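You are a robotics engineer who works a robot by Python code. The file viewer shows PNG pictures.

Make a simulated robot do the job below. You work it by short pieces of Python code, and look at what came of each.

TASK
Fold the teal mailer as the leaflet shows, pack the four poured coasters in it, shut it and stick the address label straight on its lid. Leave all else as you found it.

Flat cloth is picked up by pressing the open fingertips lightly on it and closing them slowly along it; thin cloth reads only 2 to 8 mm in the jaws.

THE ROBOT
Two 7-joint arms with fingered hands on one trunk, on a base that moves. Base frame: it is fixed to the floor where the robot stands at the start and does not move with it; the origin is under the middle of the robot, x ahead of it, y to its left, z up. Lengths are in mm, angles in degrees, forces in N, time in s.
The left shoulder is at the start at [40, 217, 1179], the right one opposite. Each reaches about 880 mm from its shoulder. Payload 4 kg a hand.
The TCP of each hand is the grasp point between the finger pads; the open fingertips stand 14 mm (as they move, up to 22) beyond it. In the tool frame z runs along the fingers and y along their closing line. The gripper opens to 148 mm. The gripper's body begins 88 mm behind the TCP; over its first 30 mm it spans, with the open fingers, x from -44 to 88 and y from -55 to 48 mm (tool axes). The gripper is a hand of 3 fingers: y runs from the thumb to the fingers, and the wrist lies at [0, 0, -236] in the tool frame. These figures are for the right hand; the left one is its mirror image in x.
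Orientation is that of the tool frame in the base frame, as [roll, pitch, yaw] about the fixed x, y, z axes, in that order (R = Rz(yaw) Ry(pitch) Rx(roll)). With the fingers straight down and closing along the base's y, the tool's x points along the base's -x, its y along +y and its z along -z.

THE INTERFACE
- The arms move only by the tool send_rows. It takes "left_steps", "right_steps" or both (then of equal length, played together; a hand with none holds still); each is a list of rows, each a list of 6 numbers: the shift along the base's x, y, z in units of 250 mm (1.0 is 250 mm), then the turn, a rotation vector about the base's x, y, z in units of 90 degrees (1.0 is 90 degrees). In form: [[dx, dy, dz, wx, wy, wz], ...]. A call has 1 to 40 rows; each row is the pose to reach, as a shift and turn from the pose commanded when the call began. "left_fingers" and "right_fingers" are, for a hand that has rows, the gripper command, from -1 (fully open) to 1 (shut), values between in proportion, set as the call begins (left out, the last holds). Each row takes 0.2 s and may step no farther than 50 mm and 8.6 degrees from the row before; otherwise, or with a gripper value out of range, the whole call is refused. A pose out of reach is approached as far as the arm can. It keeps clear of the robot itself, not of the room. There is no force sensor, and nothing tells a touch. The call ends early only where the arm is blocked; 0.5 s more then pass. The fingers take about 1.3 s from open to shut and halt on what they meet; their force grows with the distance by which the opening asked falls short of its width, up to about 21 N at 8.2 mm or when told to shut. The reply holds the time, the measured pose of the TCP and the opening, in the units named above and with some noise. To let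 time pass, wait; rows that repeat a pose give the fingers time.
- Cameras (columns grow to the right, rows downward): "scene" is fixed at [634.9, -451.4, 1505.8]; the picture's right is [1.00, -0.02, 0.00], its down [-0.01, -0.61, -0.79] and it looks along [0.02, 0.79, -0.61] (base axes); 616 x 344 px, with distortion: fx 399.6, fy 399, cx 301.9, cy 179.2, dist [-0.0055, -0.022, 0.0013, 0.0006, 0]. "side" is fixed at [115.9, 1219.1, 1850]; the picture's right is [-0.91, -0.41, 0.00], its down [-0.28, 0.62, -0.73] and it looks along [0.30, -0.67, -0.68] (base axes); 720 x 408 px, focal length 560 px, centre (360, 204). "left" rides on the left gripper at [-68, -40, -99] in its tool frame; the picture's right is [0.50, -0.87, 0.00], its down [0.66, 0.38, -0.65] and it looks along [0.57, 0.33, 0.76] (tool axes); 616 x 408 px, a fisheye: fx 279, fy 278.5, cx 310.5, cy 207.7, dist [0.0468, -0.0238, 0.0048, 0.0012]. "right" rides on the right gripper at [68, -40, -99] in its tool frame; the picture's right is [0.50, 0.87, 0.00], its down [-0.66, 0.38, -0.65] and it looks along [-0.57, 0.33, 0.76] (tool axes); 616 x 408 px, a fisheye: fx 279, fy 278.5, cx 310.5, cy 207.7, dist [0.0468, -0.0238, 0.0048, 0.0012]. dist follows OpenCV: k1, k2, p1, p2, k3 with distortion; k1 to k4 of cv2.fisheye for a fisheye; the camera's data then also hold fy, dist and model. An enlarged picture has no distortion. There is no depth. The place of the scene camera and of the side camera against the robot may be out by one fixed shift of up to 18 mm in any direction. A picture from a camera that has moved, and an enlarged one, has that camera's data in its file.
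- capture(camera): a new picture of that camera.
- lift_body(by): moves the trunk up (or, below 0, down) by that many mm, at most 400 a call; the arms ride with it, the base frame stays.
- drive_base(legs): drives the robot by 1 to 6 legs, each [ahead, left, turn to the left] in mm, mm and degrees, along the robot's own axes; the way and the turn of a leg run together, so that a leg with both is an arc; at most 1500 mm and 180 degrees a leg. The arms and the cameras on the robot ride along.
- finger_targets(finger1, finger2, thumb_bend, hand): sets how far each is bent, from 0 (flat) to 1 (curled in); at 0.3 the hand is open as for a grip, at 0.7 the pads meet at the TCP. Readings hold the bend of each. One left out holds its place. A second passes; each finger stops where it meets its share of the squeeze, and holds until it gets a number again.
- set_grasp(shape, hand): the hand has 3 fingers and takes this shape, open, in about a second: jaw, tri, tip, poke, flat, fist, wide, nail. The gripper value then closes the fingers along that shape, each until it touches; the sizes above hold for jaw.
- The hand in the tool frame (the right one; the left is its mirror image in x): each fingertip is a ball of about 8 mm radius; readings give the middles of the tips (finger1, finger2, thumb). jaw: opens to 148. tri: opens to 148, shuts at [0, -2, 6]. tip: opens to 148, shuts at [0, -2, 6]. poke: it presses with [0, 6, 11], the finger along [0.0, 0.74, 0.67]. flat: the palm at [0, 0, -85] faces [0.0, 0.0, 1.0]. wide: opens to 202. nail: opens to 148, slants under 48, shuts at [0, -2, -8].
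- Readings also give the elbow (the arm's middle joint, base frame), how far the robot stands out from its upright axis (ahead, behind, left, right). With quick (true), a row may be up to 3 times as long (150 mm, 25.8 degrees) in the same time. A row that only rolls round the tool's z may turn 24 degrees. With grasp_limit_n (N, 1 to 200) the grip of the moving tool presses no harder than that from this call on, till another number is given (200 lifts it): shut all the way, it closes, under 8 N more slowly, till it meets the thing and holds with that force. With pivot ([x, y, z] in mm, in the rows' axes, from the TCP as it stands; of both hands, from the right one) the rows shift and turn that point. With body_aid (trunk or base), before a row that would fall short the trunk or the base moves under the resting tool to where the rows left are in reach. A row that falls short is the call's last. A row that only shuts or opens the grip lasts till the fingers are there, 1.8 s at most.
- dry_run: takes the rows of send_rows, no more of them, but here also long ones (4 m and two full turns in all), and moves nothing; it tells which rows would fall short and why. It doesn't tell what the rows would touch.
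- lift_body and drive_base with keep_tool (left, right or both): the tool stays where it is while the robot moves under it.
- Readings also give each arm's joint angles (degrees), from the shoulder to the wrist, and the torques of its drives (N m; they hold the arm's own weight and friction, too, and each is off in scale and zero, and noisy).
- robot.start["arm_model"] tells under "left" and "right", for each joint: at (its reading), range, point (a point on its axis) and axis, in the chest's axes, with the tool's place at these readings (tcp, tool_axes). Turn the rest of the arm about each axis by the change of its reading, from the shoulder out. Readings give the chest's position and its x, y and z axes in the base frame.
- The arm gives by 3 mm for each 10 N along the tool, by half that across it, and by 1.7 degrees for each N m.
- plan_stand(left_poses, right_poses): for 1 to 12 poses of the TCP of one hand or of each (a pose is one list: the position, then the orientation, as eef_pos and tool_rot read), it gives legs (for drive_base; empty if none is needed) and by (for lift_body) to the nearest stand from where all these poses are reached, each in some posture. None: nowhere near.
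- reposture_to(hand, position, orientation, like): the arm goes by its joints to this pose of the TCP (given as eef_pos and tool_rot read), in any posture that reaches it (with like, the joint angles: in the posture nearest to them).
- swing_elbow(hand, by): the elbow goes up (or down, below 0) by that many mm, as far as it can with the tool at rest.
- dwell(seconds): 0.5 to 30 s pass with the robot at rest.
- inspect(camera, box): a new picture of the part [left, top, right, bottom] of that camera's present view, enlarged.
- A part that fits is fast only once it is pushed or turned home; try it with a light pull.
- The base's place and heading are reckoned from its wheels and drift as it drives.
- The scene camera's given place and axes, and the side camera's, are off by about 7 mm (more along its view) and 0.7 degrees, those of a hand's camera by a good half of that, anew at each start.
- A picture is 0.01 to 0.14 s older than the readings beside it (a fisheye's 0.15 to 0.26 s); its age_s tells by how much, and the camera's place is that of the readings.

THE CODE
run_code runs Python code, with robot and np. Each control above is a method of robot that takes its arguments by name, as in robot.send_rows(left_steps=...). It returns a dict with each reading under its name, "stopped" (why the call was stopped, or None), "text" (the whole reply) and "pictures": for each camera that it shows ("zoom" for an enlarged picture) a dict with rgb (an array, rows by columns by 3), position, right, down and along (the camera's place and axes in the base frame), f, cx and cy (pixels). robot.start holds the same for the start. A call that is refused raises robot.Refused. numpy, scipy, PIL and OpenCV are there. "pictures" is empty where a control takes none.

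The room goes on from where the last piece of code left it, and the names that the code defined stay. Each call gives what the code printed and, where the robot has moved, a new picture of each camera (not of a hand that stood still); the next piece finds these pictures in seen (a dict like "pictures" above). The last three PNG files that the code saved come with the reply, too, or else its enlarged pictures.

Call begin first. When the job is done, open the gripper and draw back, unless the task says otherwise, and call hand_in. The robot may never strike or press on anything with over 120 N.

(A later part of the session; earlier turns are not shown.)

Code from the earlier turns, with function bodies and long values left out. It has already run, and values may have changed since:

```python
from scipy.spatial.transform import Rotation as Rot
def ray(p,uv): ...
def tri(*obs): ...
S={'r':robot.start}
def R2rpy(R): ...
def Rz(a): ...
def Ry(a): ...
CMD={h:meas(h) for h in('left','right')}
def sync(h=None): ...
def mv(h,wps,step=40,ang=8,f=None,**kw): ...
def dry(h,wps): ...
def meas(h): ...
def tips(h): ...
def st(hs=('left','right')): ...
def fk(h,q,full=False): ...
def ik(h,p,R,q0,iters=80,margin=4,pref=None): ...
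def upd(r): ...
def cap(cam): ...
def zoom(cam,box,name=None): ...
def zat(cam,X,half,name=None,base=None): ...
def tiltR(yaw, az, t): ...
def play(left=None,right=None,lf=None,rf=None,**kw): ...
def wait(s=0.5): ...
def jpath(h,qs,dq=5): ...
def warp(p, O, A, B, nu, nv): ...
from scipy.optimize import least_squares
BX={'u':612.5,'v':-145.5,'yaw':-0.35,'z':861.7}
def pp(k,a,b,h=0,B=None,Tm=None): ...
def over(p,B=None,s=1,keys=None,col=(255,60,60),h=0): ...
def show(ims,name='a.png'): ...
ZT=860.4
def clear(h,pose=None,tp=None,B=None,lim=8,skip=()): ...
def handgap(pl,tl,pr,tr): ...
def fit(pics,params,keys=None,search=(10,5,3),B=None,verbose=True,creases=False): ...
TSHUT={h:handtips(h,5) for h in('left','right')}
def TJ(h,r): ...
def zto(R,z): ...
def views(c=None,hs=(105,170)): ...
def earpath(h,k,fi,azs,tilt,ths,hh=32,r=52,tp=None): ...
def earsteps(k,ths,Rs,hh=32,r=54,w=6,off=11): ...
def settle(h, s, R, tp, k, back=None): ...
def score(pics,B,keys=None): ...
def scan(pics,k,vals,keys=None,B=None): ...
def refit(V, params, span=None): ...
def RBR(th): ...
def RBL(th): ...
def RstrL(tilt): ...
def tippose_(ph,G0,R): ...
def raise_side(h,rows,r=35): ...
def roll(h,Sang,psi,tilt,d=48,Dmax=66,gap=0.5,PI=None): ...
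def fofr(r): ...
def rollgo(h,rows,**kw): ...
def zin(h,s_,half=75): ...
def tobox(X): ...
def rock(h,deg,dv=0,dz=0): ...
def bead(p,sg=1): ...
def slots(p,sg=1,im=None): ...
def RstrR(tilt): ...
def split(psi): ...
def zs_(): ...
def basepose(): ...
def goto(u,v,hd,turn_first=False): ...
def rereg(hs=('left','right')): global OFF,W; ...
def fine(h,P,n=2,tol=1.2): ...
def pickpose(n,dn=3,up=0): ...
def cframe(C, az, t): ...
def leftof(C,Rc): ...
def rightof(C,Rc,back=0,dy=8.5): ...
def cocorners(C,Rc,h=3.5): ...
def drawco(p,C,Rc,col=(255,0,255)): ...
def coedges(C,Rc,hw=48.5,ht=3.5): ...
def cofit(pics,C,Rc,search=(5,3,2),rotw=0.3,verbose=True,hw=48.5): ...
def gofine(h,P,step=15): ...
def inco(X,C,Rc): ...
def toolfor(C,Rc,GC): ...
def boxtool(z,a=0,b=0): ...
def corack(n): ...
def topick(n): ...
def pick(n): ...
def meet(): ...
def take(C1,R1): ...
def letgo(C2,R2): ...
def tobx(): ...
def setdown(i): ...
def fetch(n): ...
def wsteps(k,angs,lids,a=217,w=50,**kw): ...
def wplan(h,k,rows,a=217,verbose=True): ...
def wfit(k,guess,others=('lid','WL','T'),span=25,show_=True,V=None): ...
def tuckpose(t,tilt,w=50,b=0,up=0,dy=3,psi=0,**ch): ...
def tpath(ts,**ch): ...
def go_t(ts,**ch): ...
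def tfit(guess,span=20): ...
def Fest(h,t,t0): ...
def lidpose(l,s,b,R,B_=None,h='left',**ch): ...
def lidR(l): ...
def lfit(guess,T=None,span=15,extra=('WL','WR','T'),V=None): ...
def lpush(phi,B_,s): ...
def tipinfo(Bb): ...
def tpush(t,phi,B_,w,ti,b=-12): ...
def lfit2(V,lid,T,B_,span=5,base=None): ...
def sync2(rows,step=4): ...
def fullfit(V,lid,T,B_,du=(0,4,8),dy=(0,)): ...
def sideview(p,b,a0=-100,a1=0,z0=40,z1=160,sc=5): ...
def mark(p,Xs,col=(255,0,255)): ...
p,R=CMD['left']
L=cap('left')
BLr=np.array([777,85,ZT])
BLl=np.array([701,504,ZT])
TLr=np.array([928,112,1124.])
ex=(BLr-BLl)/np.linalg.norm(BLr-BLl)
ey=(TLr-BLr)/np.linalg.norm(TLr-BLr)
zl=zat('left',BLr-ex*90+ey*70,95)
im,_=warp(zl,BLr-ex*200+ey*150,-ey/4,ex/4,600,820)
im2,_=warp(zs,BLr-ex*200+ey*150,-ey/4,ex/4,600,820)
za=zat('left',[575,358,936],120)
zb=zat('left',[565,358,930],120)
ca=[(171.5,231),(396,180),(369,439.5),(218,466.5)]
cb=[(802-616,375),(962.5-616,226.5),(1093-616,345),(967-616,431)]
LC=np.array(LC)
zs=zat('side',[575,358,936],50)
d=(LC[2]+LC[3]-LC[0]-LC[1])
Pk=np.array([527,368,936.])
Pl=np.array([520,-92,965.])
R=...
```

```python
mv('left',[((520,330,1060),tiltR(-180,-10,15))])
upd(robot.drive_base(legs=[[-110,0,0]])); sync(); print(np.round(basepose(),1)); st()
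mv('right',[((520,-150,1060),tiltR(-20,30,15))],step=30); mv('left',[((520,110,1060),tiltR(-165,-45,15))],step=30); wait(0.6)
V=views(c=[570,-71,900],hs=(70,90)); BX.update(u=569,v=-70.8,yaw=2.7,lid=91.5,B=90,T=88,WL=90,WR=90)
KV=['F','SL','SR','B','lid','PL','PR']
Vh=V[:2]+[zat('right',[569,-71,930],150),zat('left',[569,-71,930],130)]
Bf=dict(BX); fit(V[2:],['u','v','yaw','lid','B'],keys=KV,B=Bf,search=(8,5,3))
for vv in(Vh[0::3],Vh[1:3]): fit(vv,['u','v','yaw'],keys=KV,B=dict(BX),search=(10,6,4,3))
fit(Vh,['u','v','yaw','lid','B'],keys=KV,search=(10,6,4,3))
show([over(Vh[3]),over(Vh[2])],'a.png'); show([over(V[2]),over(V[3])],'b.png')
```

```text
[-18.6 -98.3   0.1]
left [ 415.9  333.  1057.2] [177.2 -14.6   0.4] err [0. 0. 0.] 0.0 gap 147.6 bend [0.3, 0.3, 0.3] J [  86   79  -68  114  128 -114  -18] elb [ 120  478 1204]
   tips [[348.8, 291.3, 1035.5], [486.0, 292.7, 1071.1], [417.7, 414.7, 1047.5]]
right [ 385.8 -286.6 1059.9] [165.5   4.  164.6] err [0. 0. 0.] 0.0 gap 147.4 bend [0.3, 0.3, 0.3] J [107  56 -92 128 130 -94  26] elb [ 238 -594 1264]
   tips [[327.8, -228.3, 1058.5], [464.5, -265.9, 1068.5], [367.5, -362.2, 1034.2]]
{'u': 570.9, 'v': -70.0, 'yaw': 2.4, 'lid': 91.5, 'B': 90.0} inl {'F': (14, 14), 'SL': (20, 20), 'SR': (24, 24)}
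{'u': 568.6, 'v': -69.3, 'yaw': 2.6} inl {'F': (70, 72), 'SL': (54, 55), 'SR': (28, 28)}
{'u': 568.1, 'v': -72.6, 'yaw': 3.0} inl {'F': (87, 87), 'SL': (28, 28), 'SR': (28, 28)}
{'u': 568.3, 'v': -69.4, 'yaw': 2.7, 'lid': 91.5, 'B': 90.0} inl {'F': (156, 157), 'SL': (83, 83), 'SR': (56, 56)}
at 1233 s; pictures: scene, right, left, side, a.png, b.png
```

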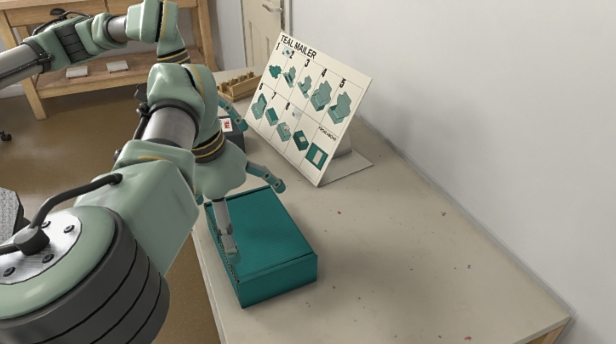

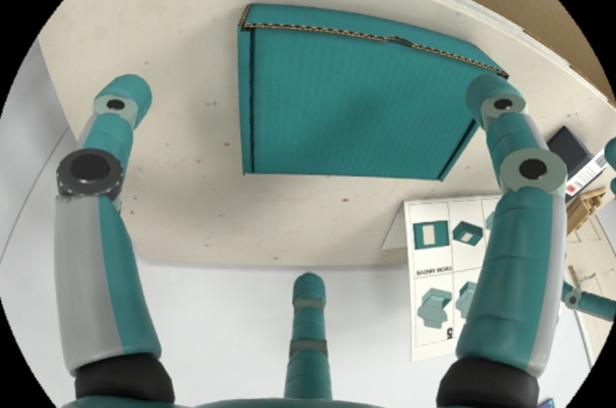

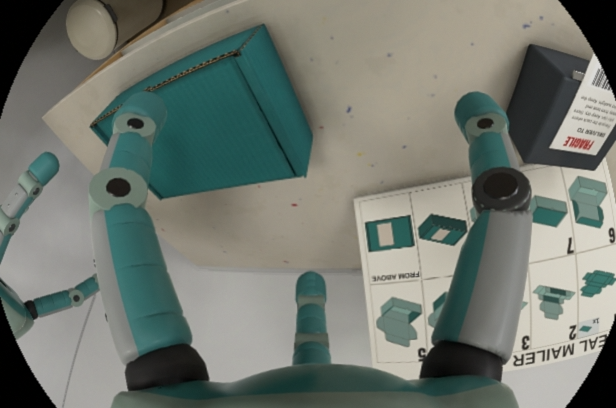

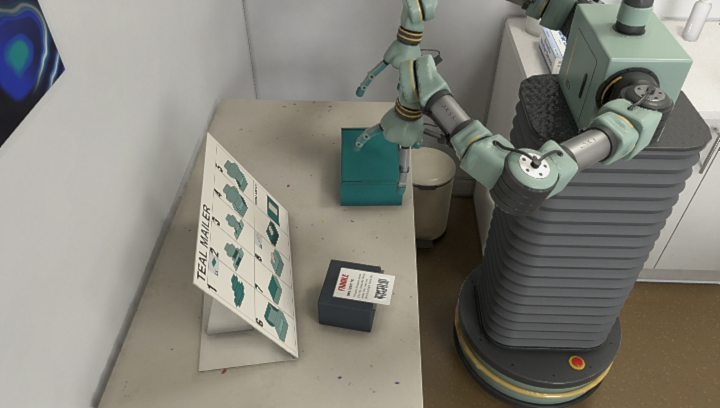

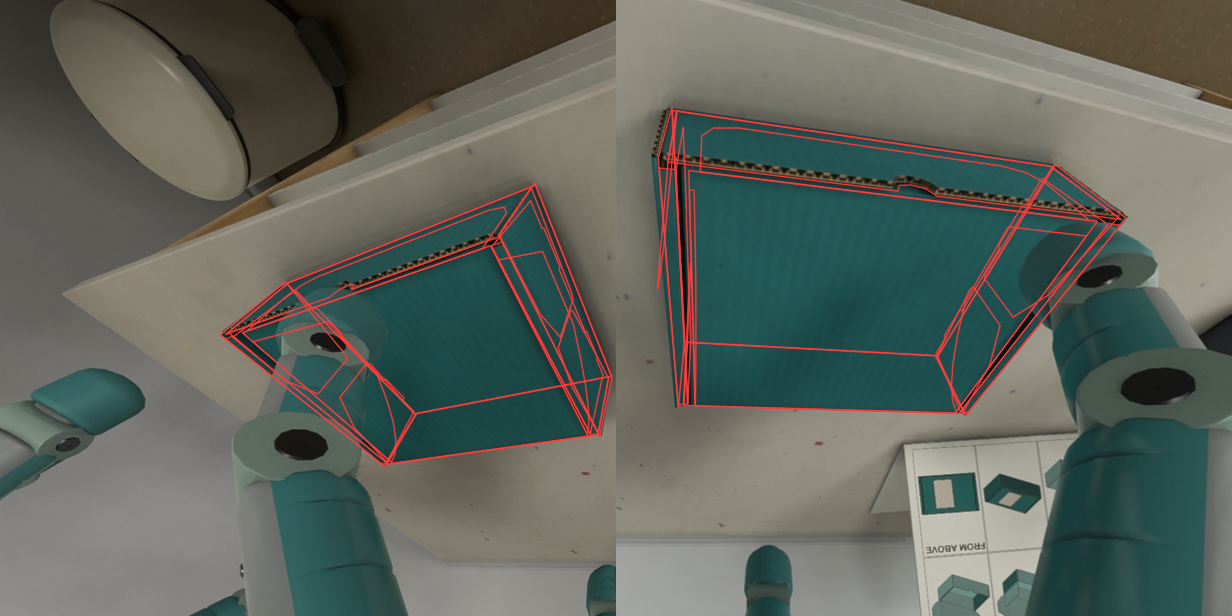

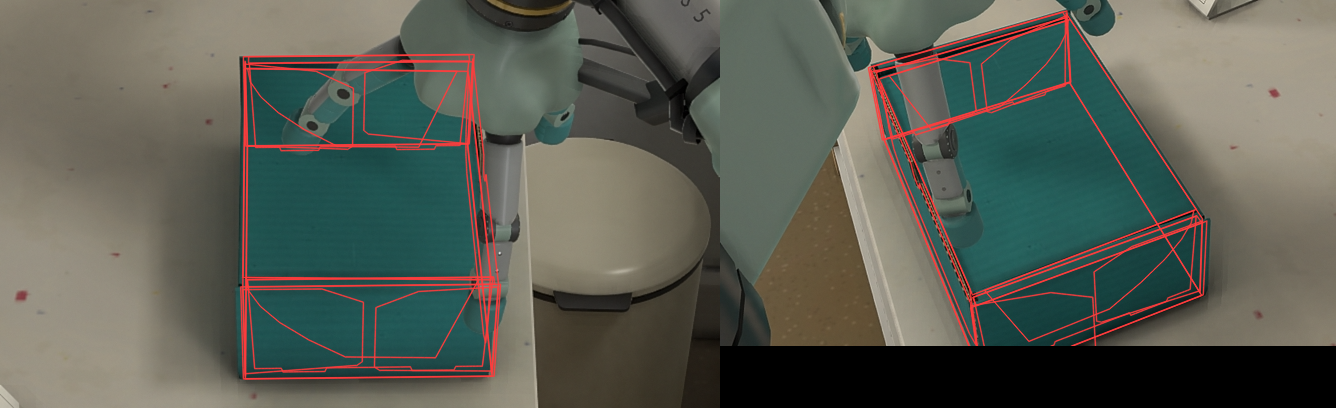

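```python
RP=tiltR(90-9.5,-9.5,90); print(RP.round(2))
mv('left',[((400,330,1100),tiltR(-200,-10,15))],f=fofr(24)); st('left')
Pf=(np.array([410,390,1090.]),RP)
for q0 in([57,75,-102,95,-67,-53,-4],[84,71,-139,95,-56,-67,4]):
    q,e,ea_=ik('left',Pf[0],Pf[1],q0,iters=120,margin=8,pref=q0); print(np.round(q),e,fk('left',q,True)[2][3].round())
```

```text
[[-0.2 -0.   1. ]
 [-1.   0.  -0.2]
 [-0.  -1.  -0. ]]
left [ 402.8  331.7 1100.4] [-177.4  -14.9  -20.6] err [2.8 1.7 0.4] 0.3 gap 39.5 bend [0.61, 0.6, 0.58] J [  92   78  -66  114  138 -124  -31] elb [ 121  474 1217]
   tips [[379.6, 328.4, 1088.7], [420.7, 311.7, 1099.7], [414.1, 358.7, 1096.1]]
[ 57. 108. -92. 124. -73. -39.  -5.] 0.004452579139210815 [ -50.  478. 1245.]
[  78.  109. -106.  124.  -76.  -30.  -10.] 0.008571337795260661 [ -70.  476. 1211.]
at 1235 s; pictures: scene, left, side
```

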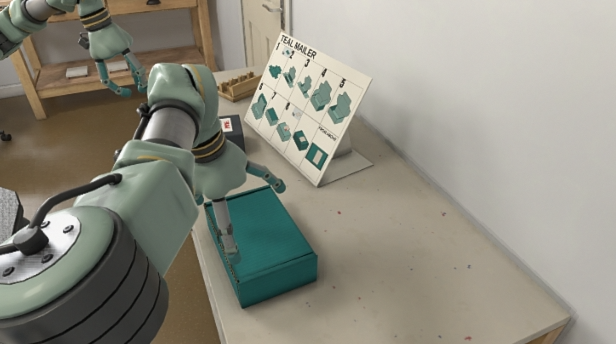

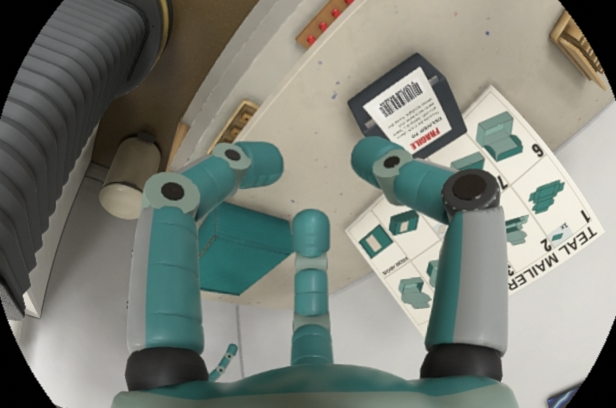

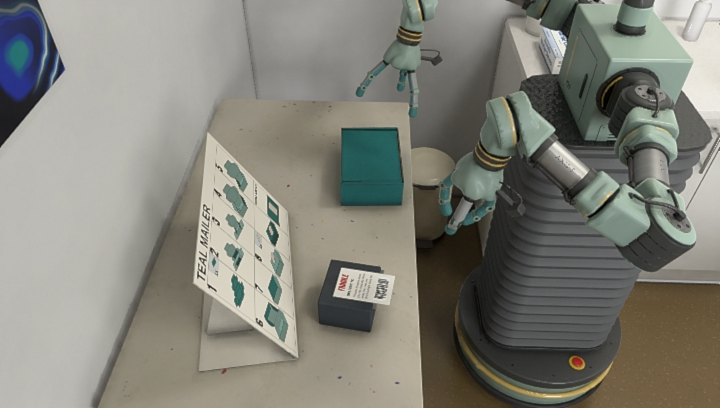

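```python
Pf=(np.array([430,390,1010.]),RP)
q0=[60,85,-98,112,-68,-50,-4]; qf,e,ea_=ik('left',Pf[0],Pf[1],q0,iters=120,margin=8,pref=q0); print(np.round(qf),e)
qa=np.array(S['r']['left_joint angles'],float)
for t in np.linspace(0,1,9):
    q=qa+(qf-qa)*t; P,R,pts,_=fk('left',q,True); print(round(t,2),P.round(),R[:,2].round(2),'elb',pts[3].round())
```

```text
[  56.   97. -102.  115.  -73.  -52.   -3.] 0.0012203732365755602
0.0 [ 398.  329. 1104.] [ 0.3 -0.1 -1. ] elb [ 121.  473. 1216.]
0.12 [ 433.  404. 1073.] [ 0.4  0.2 -0.9] elb [ 108.  477. 1207.]
0.25 [ 455.  477. 1064.] [ 0.5  0.5 -0.7] elb [  94.  480. 1199.]
0.38 [ 467.  532. 1074.] [ 0.6  0.7 -0.5] elb [  80.  483. 1194.]
0.5 [ 475.  557. 1093.] [ 0.7  0.7 -0.2] elb [  64.  485. 1191.]
0.62 [ 482.  547. 1108.] [0.8 0.6 0. ] elb [  49.  486. 1191.]
0.75 [ 482.  508. 1103.] [0.9 0.4 0.1] elb [  34.  487. 1192.]
0.88 [ 468.  450. 1070.] [1.  0.1 0.1] elb [  19.  488. 1197.]
1.0 [ 430.  390. 1010.] [ 1.  -0.2 -0. ] elb [   4.  487. 1203.]
at 1235 s; pictures: none, as the robot has not moved
```

```python
sync('left'); play(left=jpath('left',[qf],dq=5)); 
if S['ok']: mv('left',[Pf])
st('left'); wait(0.5)
za=zat('left',[575,365,936],110); show([mark(za,LC)],'a.png')
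```

```text
left [ 428.   388.8 1012.4] [-90.   -0.3 -99.6] err [-2.  -1.2  2.4] 0.3 gap 31.2 bend [0.62, 0.62, 0.62] J [ 43  98 -90 117 -71 -55  -2] elb [   7  489 1214]
   tips [[436.7, 407.2, 1000.8], [430.6, 367.6, 1000.6], [433.9, 387.1, 1036.2]]
at 1247 s; pictures: scene, left, side, a.png
```

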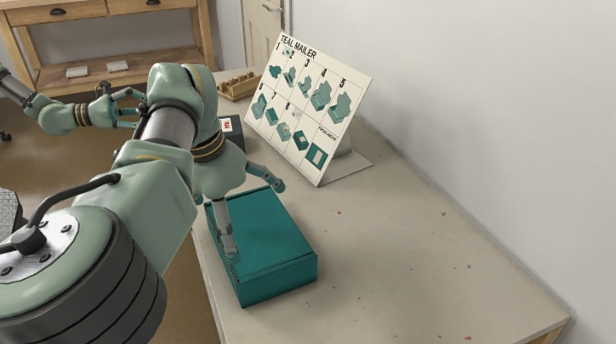

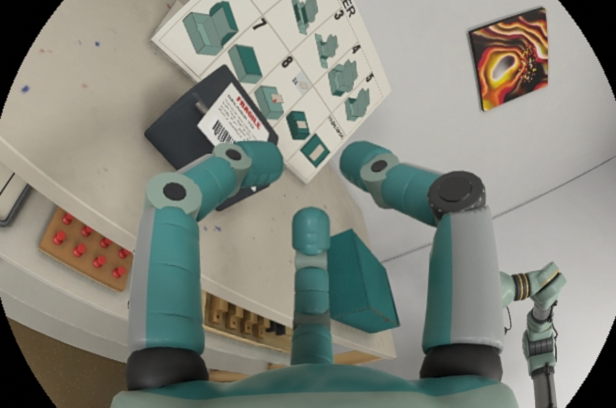

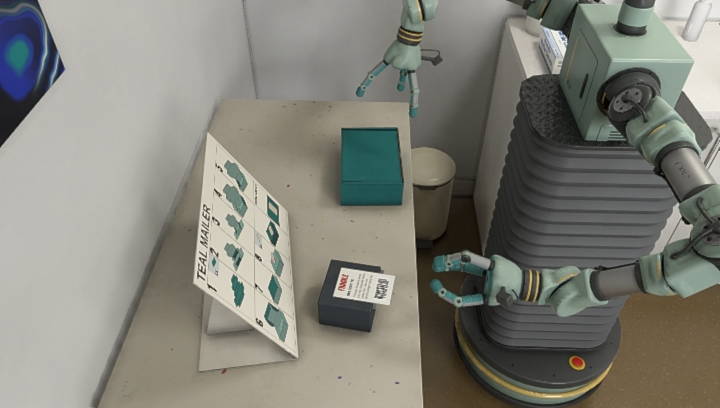

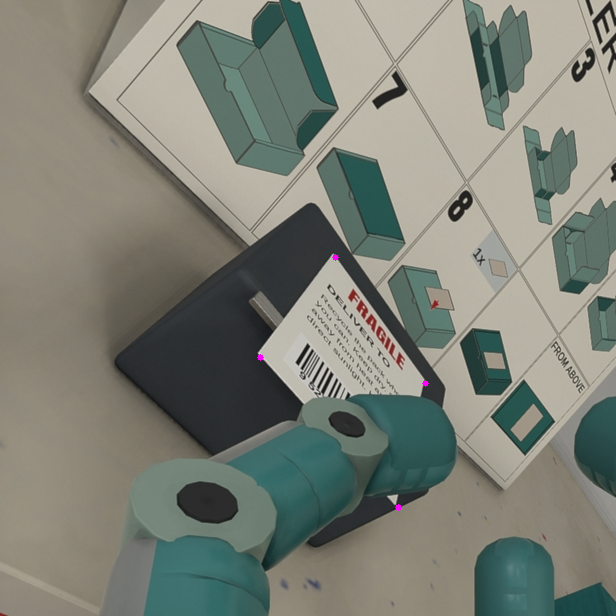

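```python
E0=(LC[0]+LC[1])/2; E0[2]=936.4; dl=Rz(-9.5)@np.array([1.,0,0])
PK=(E0+dl*2+[0,0,-3],RP); PRE=(PK[0]-dl*35,RP)
far=pp('base',57,-19.5,73); Rpl=tiltR(90+BX['yaw'],BX['yaw'],74); PL0=(far-Rpl@[0,-3,111.5],Rpl); print(PL0[0])
way=[PRE,PK,(PK[0]-dl*25+[0,0,25],RP),((490,330,1020),tiltR(84,-6,84)),((500,150,1025),tiltR(88,-2,78)),(PL0[0]+[0,0,45],Rpl),PL0]
print(dry('left',way))
mv('left',[(PRE[0]-dl*20+[0,0,15],RP),PRE],step=20); print(fine('left',PRE,n=3,tol=0.8)); st('left'); wait(0.5)
za=zat('left',E0+dl*30,130); zs=zat('side',E0,50); show([mark(za,LC),zs],'a.png')
```

```text
[518.3 -91.3 962.5]
every row is in reach
left fingertips at the last pose, as now bent (base frame): [[505.0, 122.0, 950.0], [522.0, 85.0, 951.0], [522.0, 108.0, 985.0]]
[ 0.6 -1.3 -0. ]
left [483.5 379.7 933.4] [-90.   -0.3 -99.6] err [-2.4 -2.3  2.2] 0.3 gap 31.2 bend [0.62, 0.62, 0.62] J [ 41  83 -91 102 -71 -57  -2] elb [  71  482 1143]
   tips [[492.1, 398.0, 921.8], [486.0, 358.5, 921.6], [489.4, 378.0, 957.2]]
at 1250 s; pictures: scene, left, side, a.png
```

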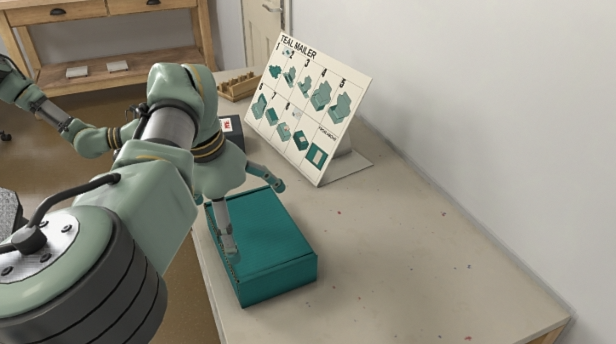

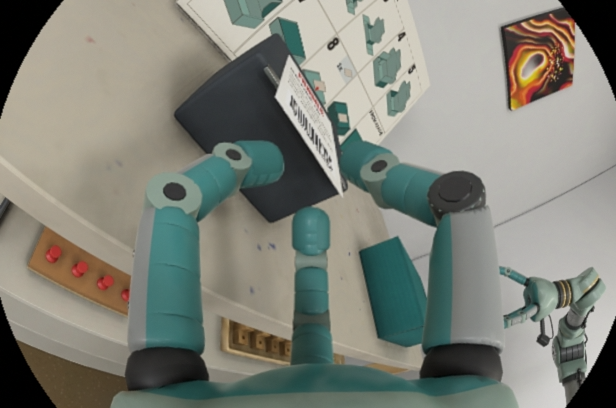

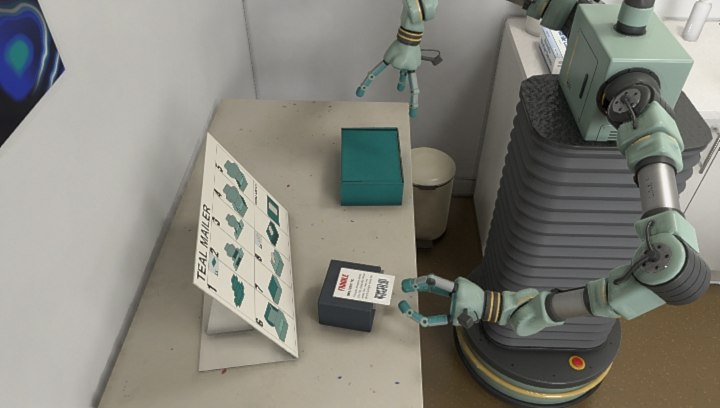

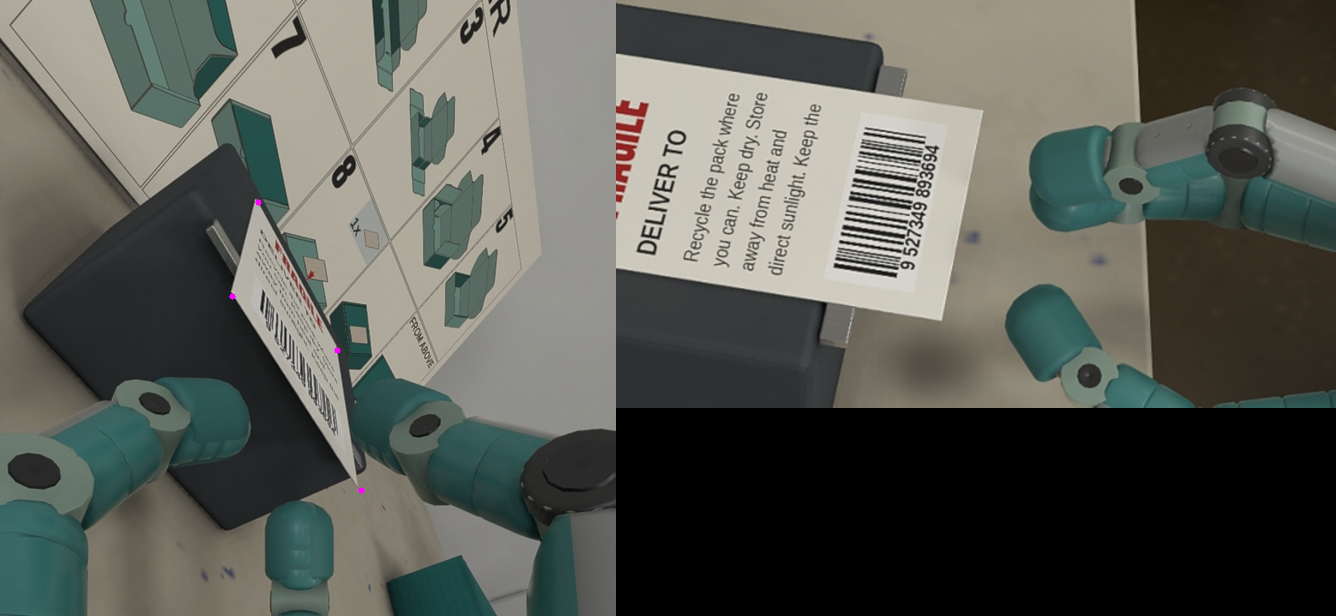

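```python
PK=(E0+dl*3+[0,0,-3],RP)
print(gofine('left',PK,step=8)); st('left'); wait(0.5)
za=zat('left',E0+dl*15,110); zs=zat('side',E0,40); show([mark(za,LC),zs],'a.png')
```

```text
[-0.2  0.7 -0.7]
left [518.1 375.8 932.7] [-90.   -0.3 -99.6] err [-2.5 -1.6  1.5] 0.3 gap 31.2 bend [0.62, 0.62, 0.62] J [ 48  79 -94  98 -70 -54  -3] elb [  90  475 1133]
   tips [[526.8, 394.2, 921.1], [520.7, 354.6, 920.9], [524.1, 374.1, 956.5]]
at 1252 s; pictures: scene, left, side, a.png
```

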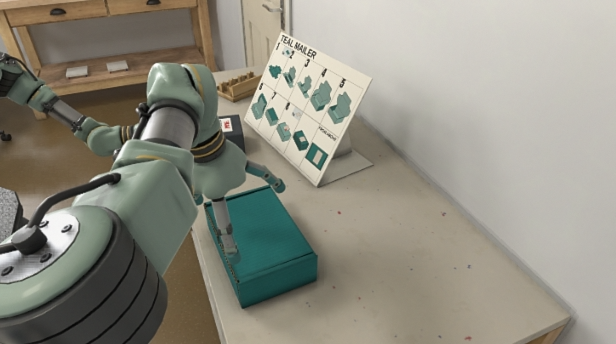

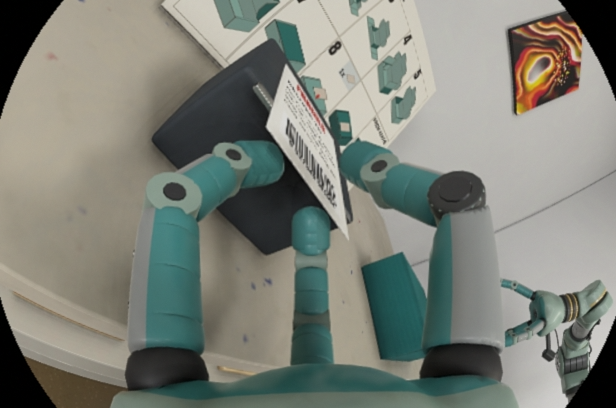

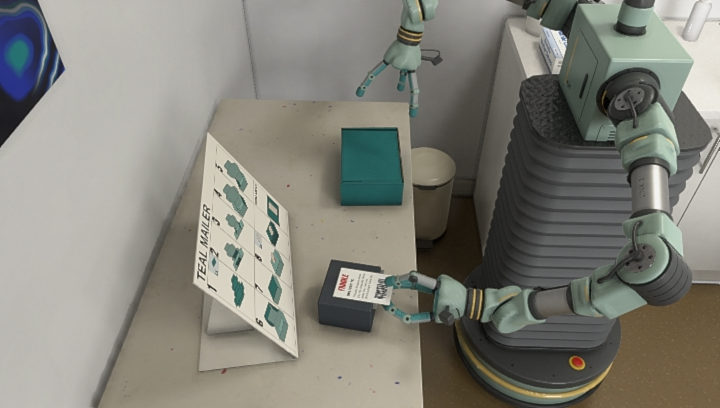

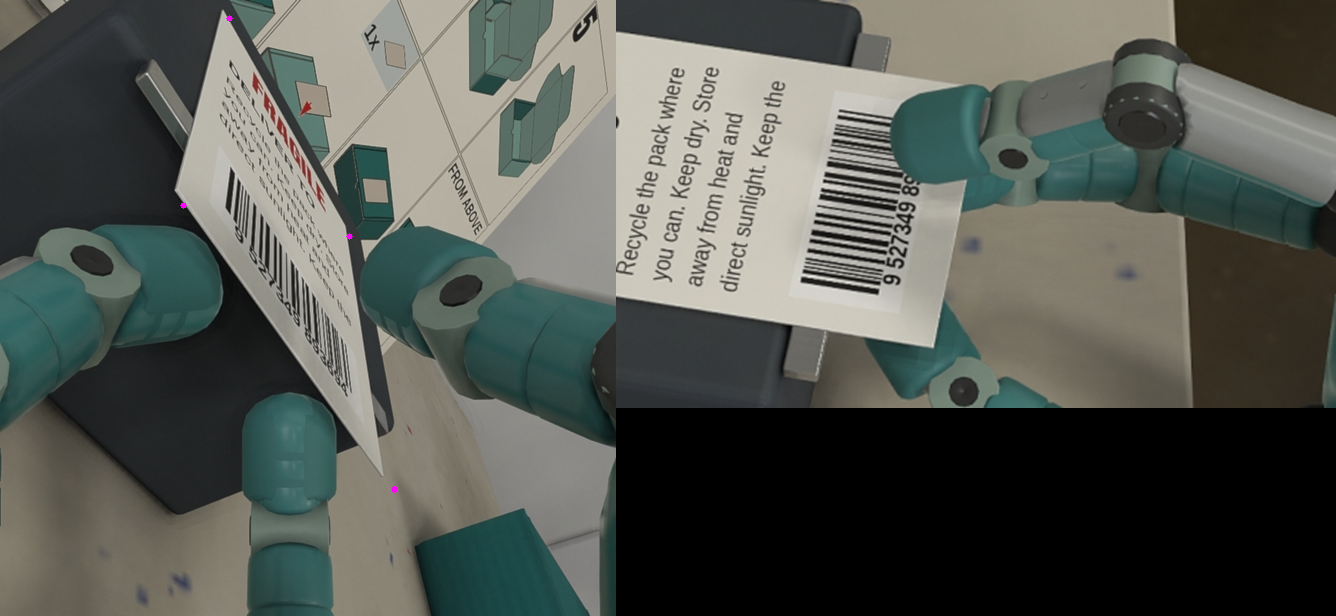

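```python
LM=np.array([[0,-38,0],[0,38,0],[113.5,38,0],[113.5,-38,0.]])
def labfit(obs,E,R,w=0.3):
    def pose(x): return E+R@x[:3],R@Rot.from_rotvec(np.radians(x[3:])).as_matrix()
    def f(x):
        c,Rl=pose(x); r=[]
        for p,i,uv in obs:
            o,d=ray(p,uv); X=c+Rl@LM[i]; r+=list(np.cross(d,X-o))
        return np.r_[r,x[:3]*0.05,x[3:]*w]
    s=least_squares(f,np.zeros(6)); print('label shift',s.x.round(1),'res',np.abs(f(s.x)[:-6]).max().round(2)); return pose(s.x)
El,Rl=labfit([(za,1,(175,191)),(za,0,(382,474)),(za,2,(222,9))],E0,Rz(-9.5),w=1.)
print(((tips('left')-El)@Rl).round(1))
```

```text
label shift [ 3.6  1.6 -1.2 -0.1 -0.2  0.4] res 0.23
[[  4.5  18.6 -13.8]
 [  4.6 -21.4 -14. ]
 [  5.   -1.7  21.6]]
at 1252 s; pictures: none, as the robot has not moved
```

```python
p,R=CMD['left']; mv('left',[(p+Rl@[3.8,1.2,0],R)]); print(((tips('left')-El)@Rl).round(1))
play(left=[CMD['left']]*2,lf=1,grasp_limit_n=7); wait(1.0); st('left'); print(S['r']['left_fingertips'],((tips('left')-El)@Rl).round(1))
za=zat('left',E0+dl*15,120); zs=zat('side',E0+dl*45,50); show([za,zs],'a.png')
```

```text
[[  9.1  20.1 -14.1]
 [  9.2 -20.  -14.3]
 [  9.6  -0.2  21.3]]
left [522.7 376.7 932.4] [-89.9  -0.3 -99.6] err [-1.9 -1.3  1.2] 0.3 gap 0.0 bend [0.7, 0.7, 0.7] J [ 48  78 -94  97 -70 -53  -2] elb [  92  473 1130]
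   tips [[529.1, 381.8, 927.7], [528.2, 369.4, 928.7], [528.7, 375.2, 939.4]]
[[-6.1, 4.7, 5.5], [6.3, 3.7, 6.6], [0.5, -7.0, 6.2]] [[ 8.9  6.8 -7.5]
 [ 9.9 -5.6 -6.5]
 [ 9.6  0.2  4.2]]
at 1256 s; pictures: scene, left, side, a.png
```

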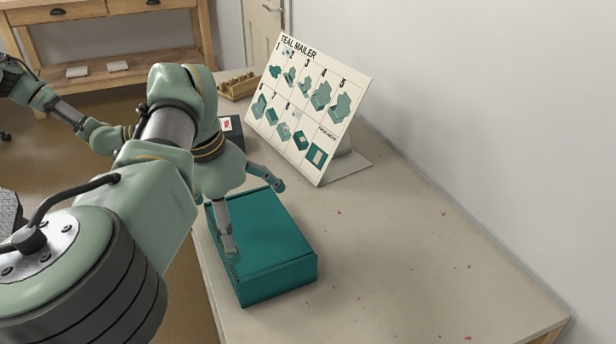

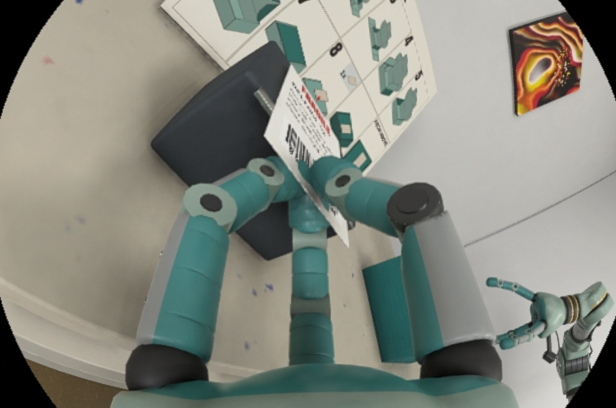

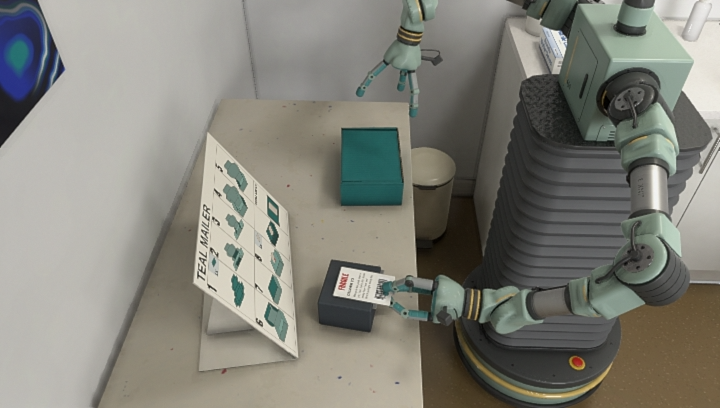

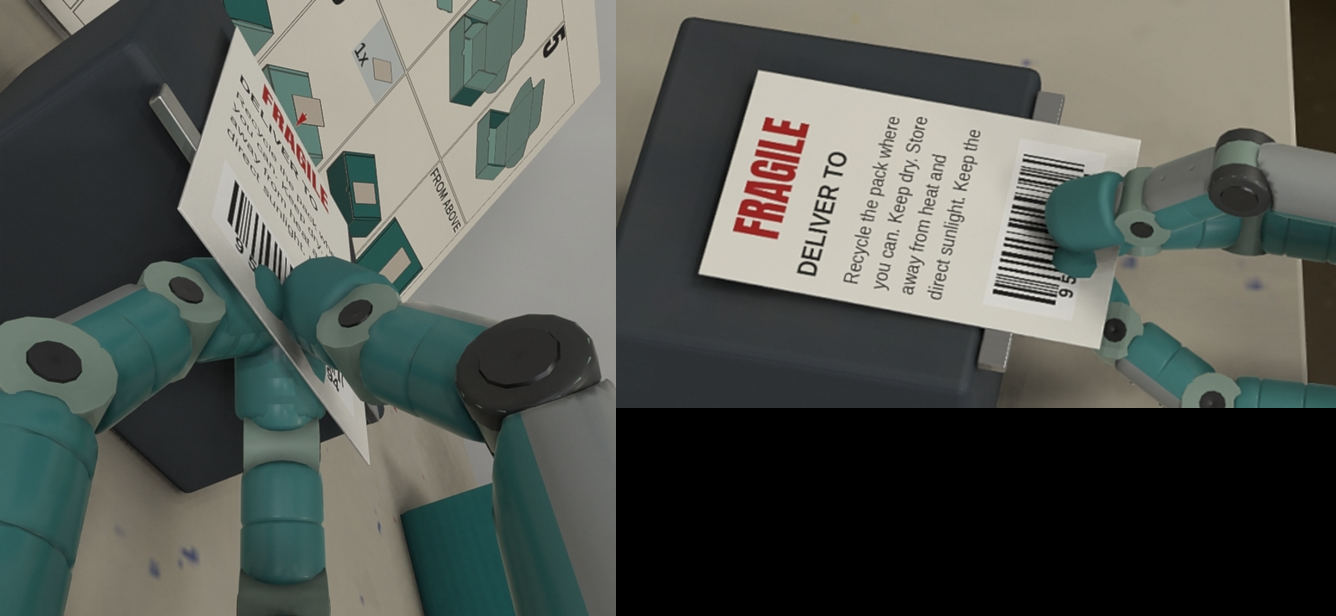

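```python
p,R=CMD['left']; mv('left',[(p+[0,0,8]-dl*3,R),(p+[0,0,30]-dl*12,R)],step=4); wait(1.0); st('left'); print(S['r']['left_fingertips'])
za=zat('left',meas('left')[0]+dl*12,120); zs=zat('side',meas('left')[0]+dl*45,50); show([za,zs],'a.png')
```

```text
left [508.5 379.1 962.2] [-90.   -0.3 -99.6] err [-4.3 -0.9  1. ] 0.3 gap 0.0 bend [0.7, 0.7, 0.7] J [ 49  83 -93 102 -70 -50  -5] elb [  73  481 1154]
   tips [[515.0, 384.3, 957.5], [513.2, 373.7, 958.3], [514.5, 377.6, 969.2]]
[[-6.2, 4.7, 5.6], [4.5, 3.9, 5.6], [0.5, -7.0, 6.2]]
at 1259 s; pictures: scene, left, side, a.png
```

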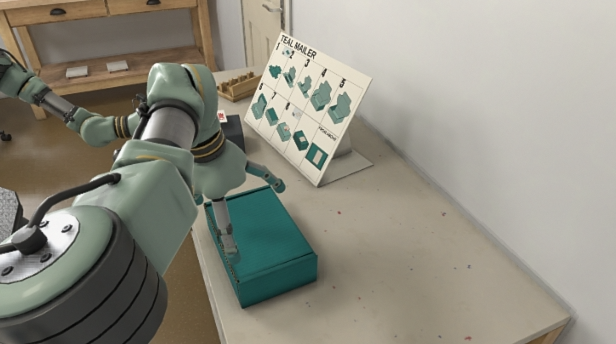

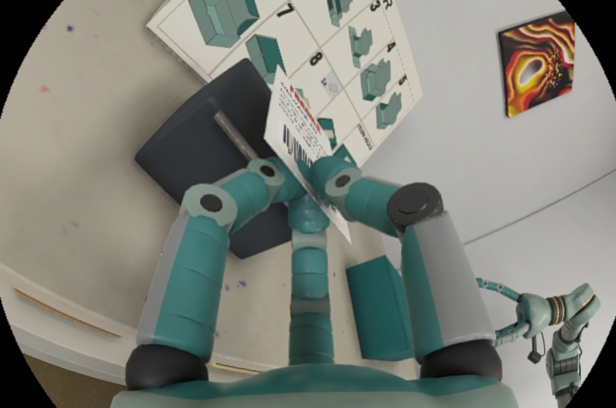

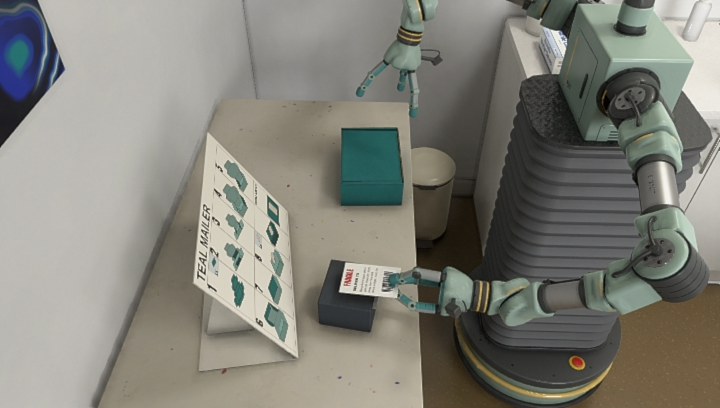

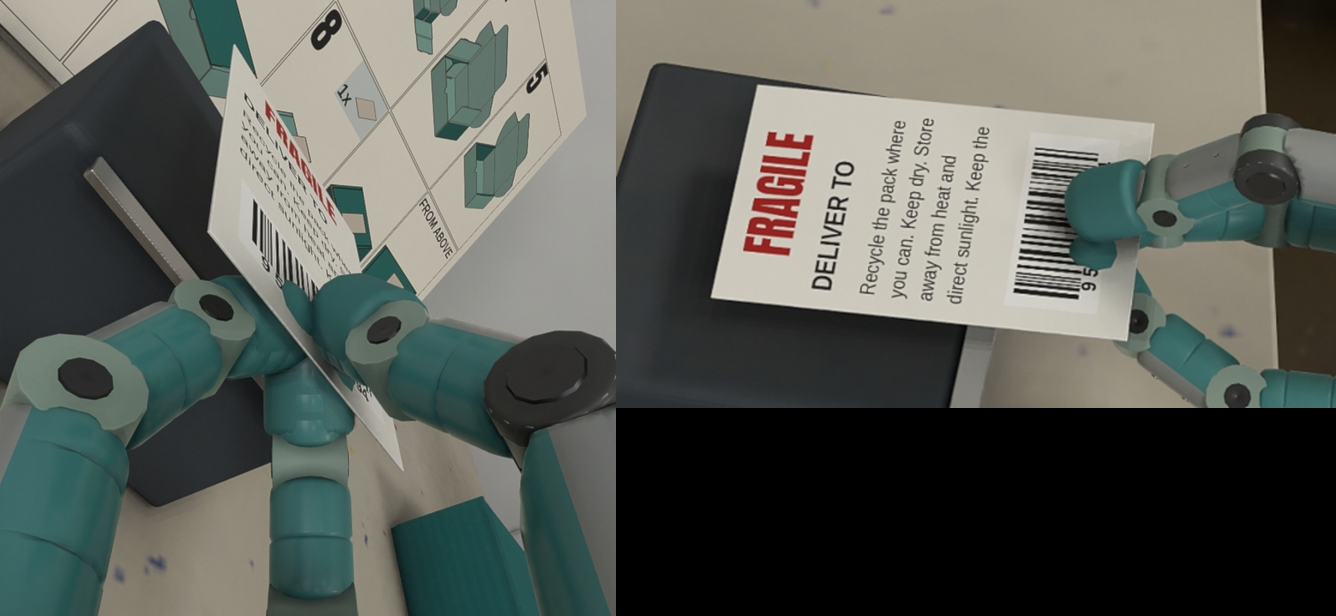

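```python
za1=zoom('left',[230,40,400,260]); wait(3); za2=zoom('left',[230,40,400,260])
p,R=CMD['right']; mv('right',[((560,-230,1090),tiltR(-20,50,20))],step=30)
mv('left',[((500,330,1000),tiltR(84,-6,86)),((505,170,1020),tiltR(88,-2,80))],step=15,ang=3); st('left'); wait(0.6); print(S['r']['left_fingertips'])
za3=zoom('left',[230,40,400,260]); show([za1,za2,za3],'a.png')
```

```text
left [ 502.1  169.8 1020.1] [-99.8  -0.2 -92.1] err [-2.9 -0.2  0.1] 0.3 gap 0.0 bend [0.7, 0.7, 0.7] J [ 58  64 -87 140   6 -88 -61] elb [ 178  438 1106]
   tips [[507.1, 175.8, 1014.5], [506.8, 165.1, 1015.3], [509.4, 169.0, 1025.9]]
[[-6.2, 4.7, 5.6], [4.5, 3.9, 5.6], [0.5, -7.0, 6.2]]
at 1268 s; pictures: scene, right, left, side, a.png
```

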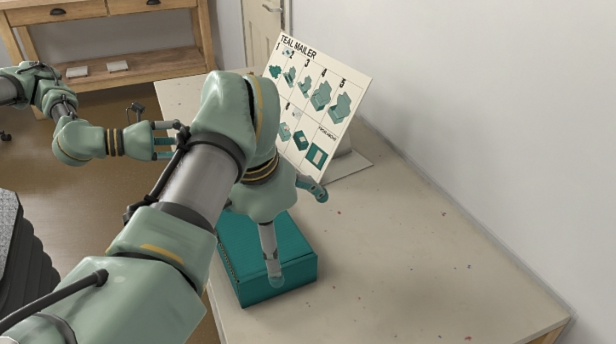

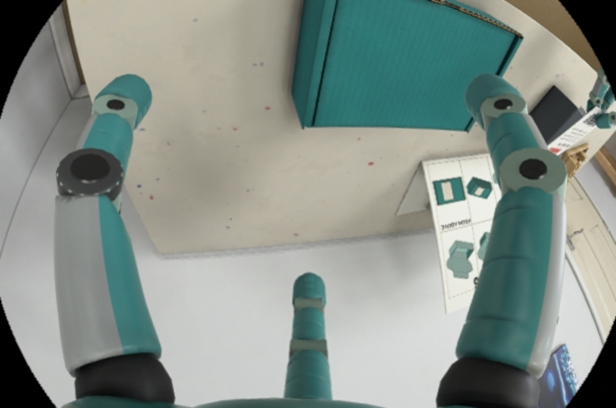

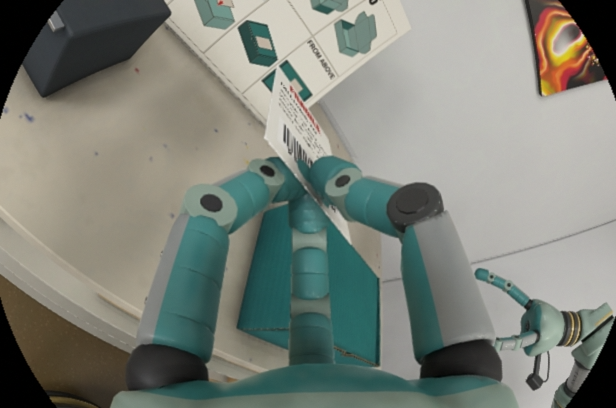

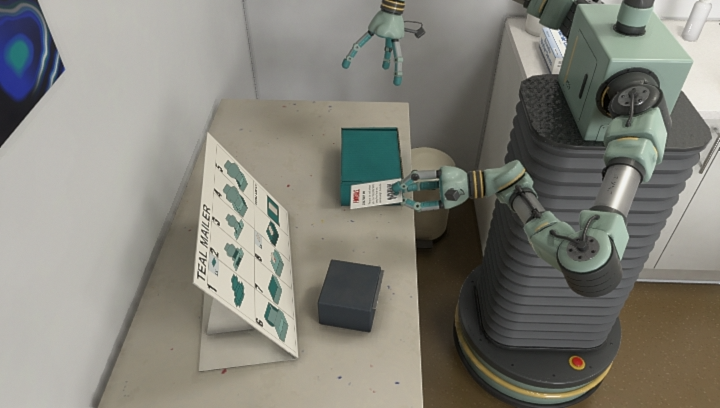

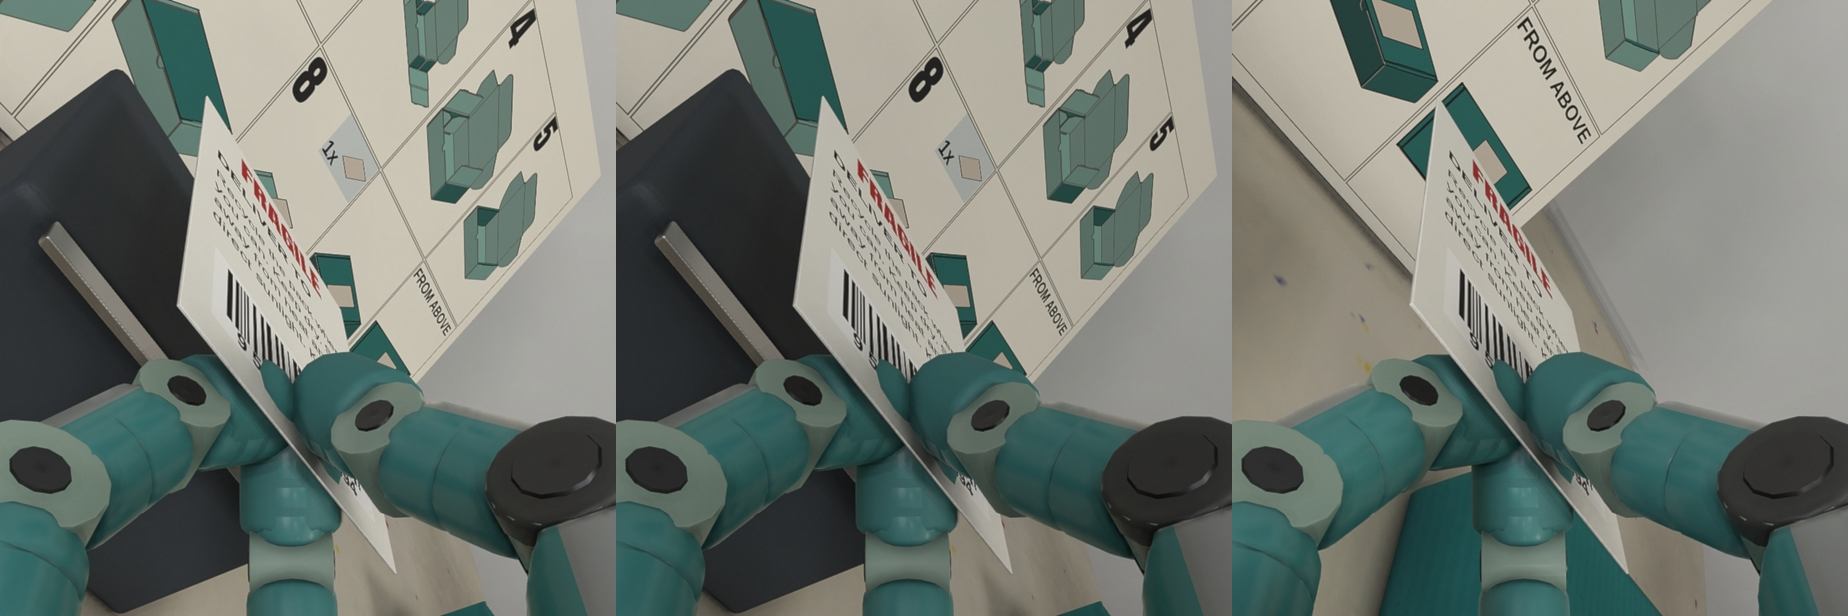

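```python
pl,Rt=za3['position'],None
pt,Rt=meas('left'); Rlab0=np.array([Rt[:,2],-Rt[:,0],-Rt[:,1]]).T; print(np.linalg.det(Rlab0))
El,Rl=labfit([(za3,1,(178,304)),(za3,0,(395,572)),(za3,2,(206,96)),(za3,3,(340,310))],pt+Rt@[0,-3,-3],Rlab0,w=0.05)
GL=(Rt.T@(El-pt),Rt.T@Rl); print(GL)
def labpose(ang,dz=0,a=56.75,b=-19.5,dyaw=0):
    # label with its far edge centre over (a,b) of the lid, near end raised by ang
    Rl=Rz(BX['yaw']+dyaw)@Ry(ang); F=pp('base',a,b,0); F[2]=935.6+dz; E=F-Rl@[113.5,0,0]; Rt=Rl@GL[1].T
    return (E-Rt@GL[0],Rt)
PL=labpose(15); print(PL[0],R2rpy(PL[1]),clear('left',PL,TSHUT['left'],lim=25))
w=[((520,60,1020),labpose(12)[1]),labpose(15,45)]; print(dry('left',w+[PL])[:250])
```

```text
0.9999999999999991
label shift [-0.3 -1.2 -0.5 -1.1  1.6  3.1] res 0.06
(array([ 1.2, -2.5, -3.3]), array([[-0.1, -1. , -0. ],
       [ 0. ,  0. , -1. ],
       [ 1. , -0.1,  0. ]]))
[519.  -90.2 961.8] [-103.4    0.3  -90.6] {'F': ('2M', 9), 'lid': ('1M', 13), 'T': ('1M', 13)}
every row is in reach
left fingertips at the last pose, as now bent (base frame): [[513.0, 111.0, 957.0], [518.0, 101.0, 958.0], [518.0, 106.0, 968.0]]
at 1268 s; pictures: scene, side
```

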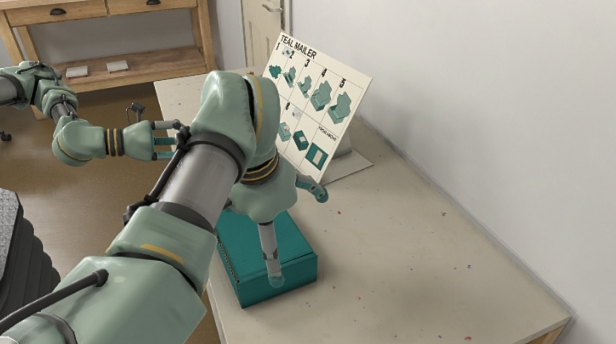

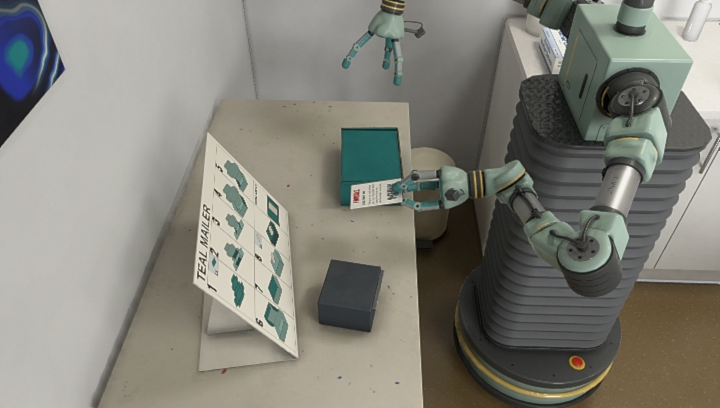

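```python
mv('left',[((520,60,1020),labpose(12)[1]),labpose(16,45)],step=15,ang=3); st('left')
mv('left',[labpose(16,15)],step=8); print(fine('left',labpose(16,15),n=3,tol=0.8))
Pv=((605,-140,1065),tiltR(0,40,8)); print(handgap(meas('left'),TSHUT['left'],Pv,TJ('right',82))); mv('right',[Pv]); wait(0.6); st()
Rr=cap('right'); zr=zat('right',pp('base',0,-10,80),135); zs=zat('side',pp('base',0,0,80),55); zc=zat('scene',pp('base',0,0,80),70)
def labnow():
    pt,Rt=meas('left'); E=pt+Rt@GL[0]; return E+LM@(Rt@GL[1]).T
show([mark(Rr,labnow()),mark(zr,labnow())],'a.png'); show([mark(zs,labnow()),mark(zc,labnow())],'b.png')
```

```text
left [ 515.3  -91.  1010.9] [-104.    -0.1  -90.5] err [-4.2 -0.8  2.2] 0.5 gap 0.0 bend [0.7, 0.7, 0.7] J [  52   13  -77  124   27 -133  -60] elb [310 175 983]
   tips [[519.6, -84.9, 1005.0], [519.7, -95.6, 1005.8], [523.0, -91.6, 1016.2]]
[-1.1 -0.7 -1.2]
(36, 'tP', '1D!')
left [519.5 -89.2 978.4] [-104.2   -0.1  -90.5] err [-2.6  0.7  1.7] 0.4 gap 0.0 bend [0.7, 0.7, 0.7] J [  51   14  -82  122   22 -128  -58] elb [299 183 977]
   tips [[523.9, -83.0, 972.5], [524.0, -93.7, 973.3], [527.3, -89.7, 983.7]]
right [ 602.3 -142.7 1065.9] [174.7   5.9 179.7] err [-2.7 -2.7  0.9] 0.3 gap 147.4 bend [0.3, 0.3, 0.3] J [ 100   12  -90   63  131 -108   -5] elb [ 377 -360 1266]
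   tips [[531.9, -101.5, 1055.6], [673.3, -102.2, 1070.3], [603.8, -223.5, 1053.0]]
at 1278 s; pictures: scene, right, left, side, a.png, b.png
```

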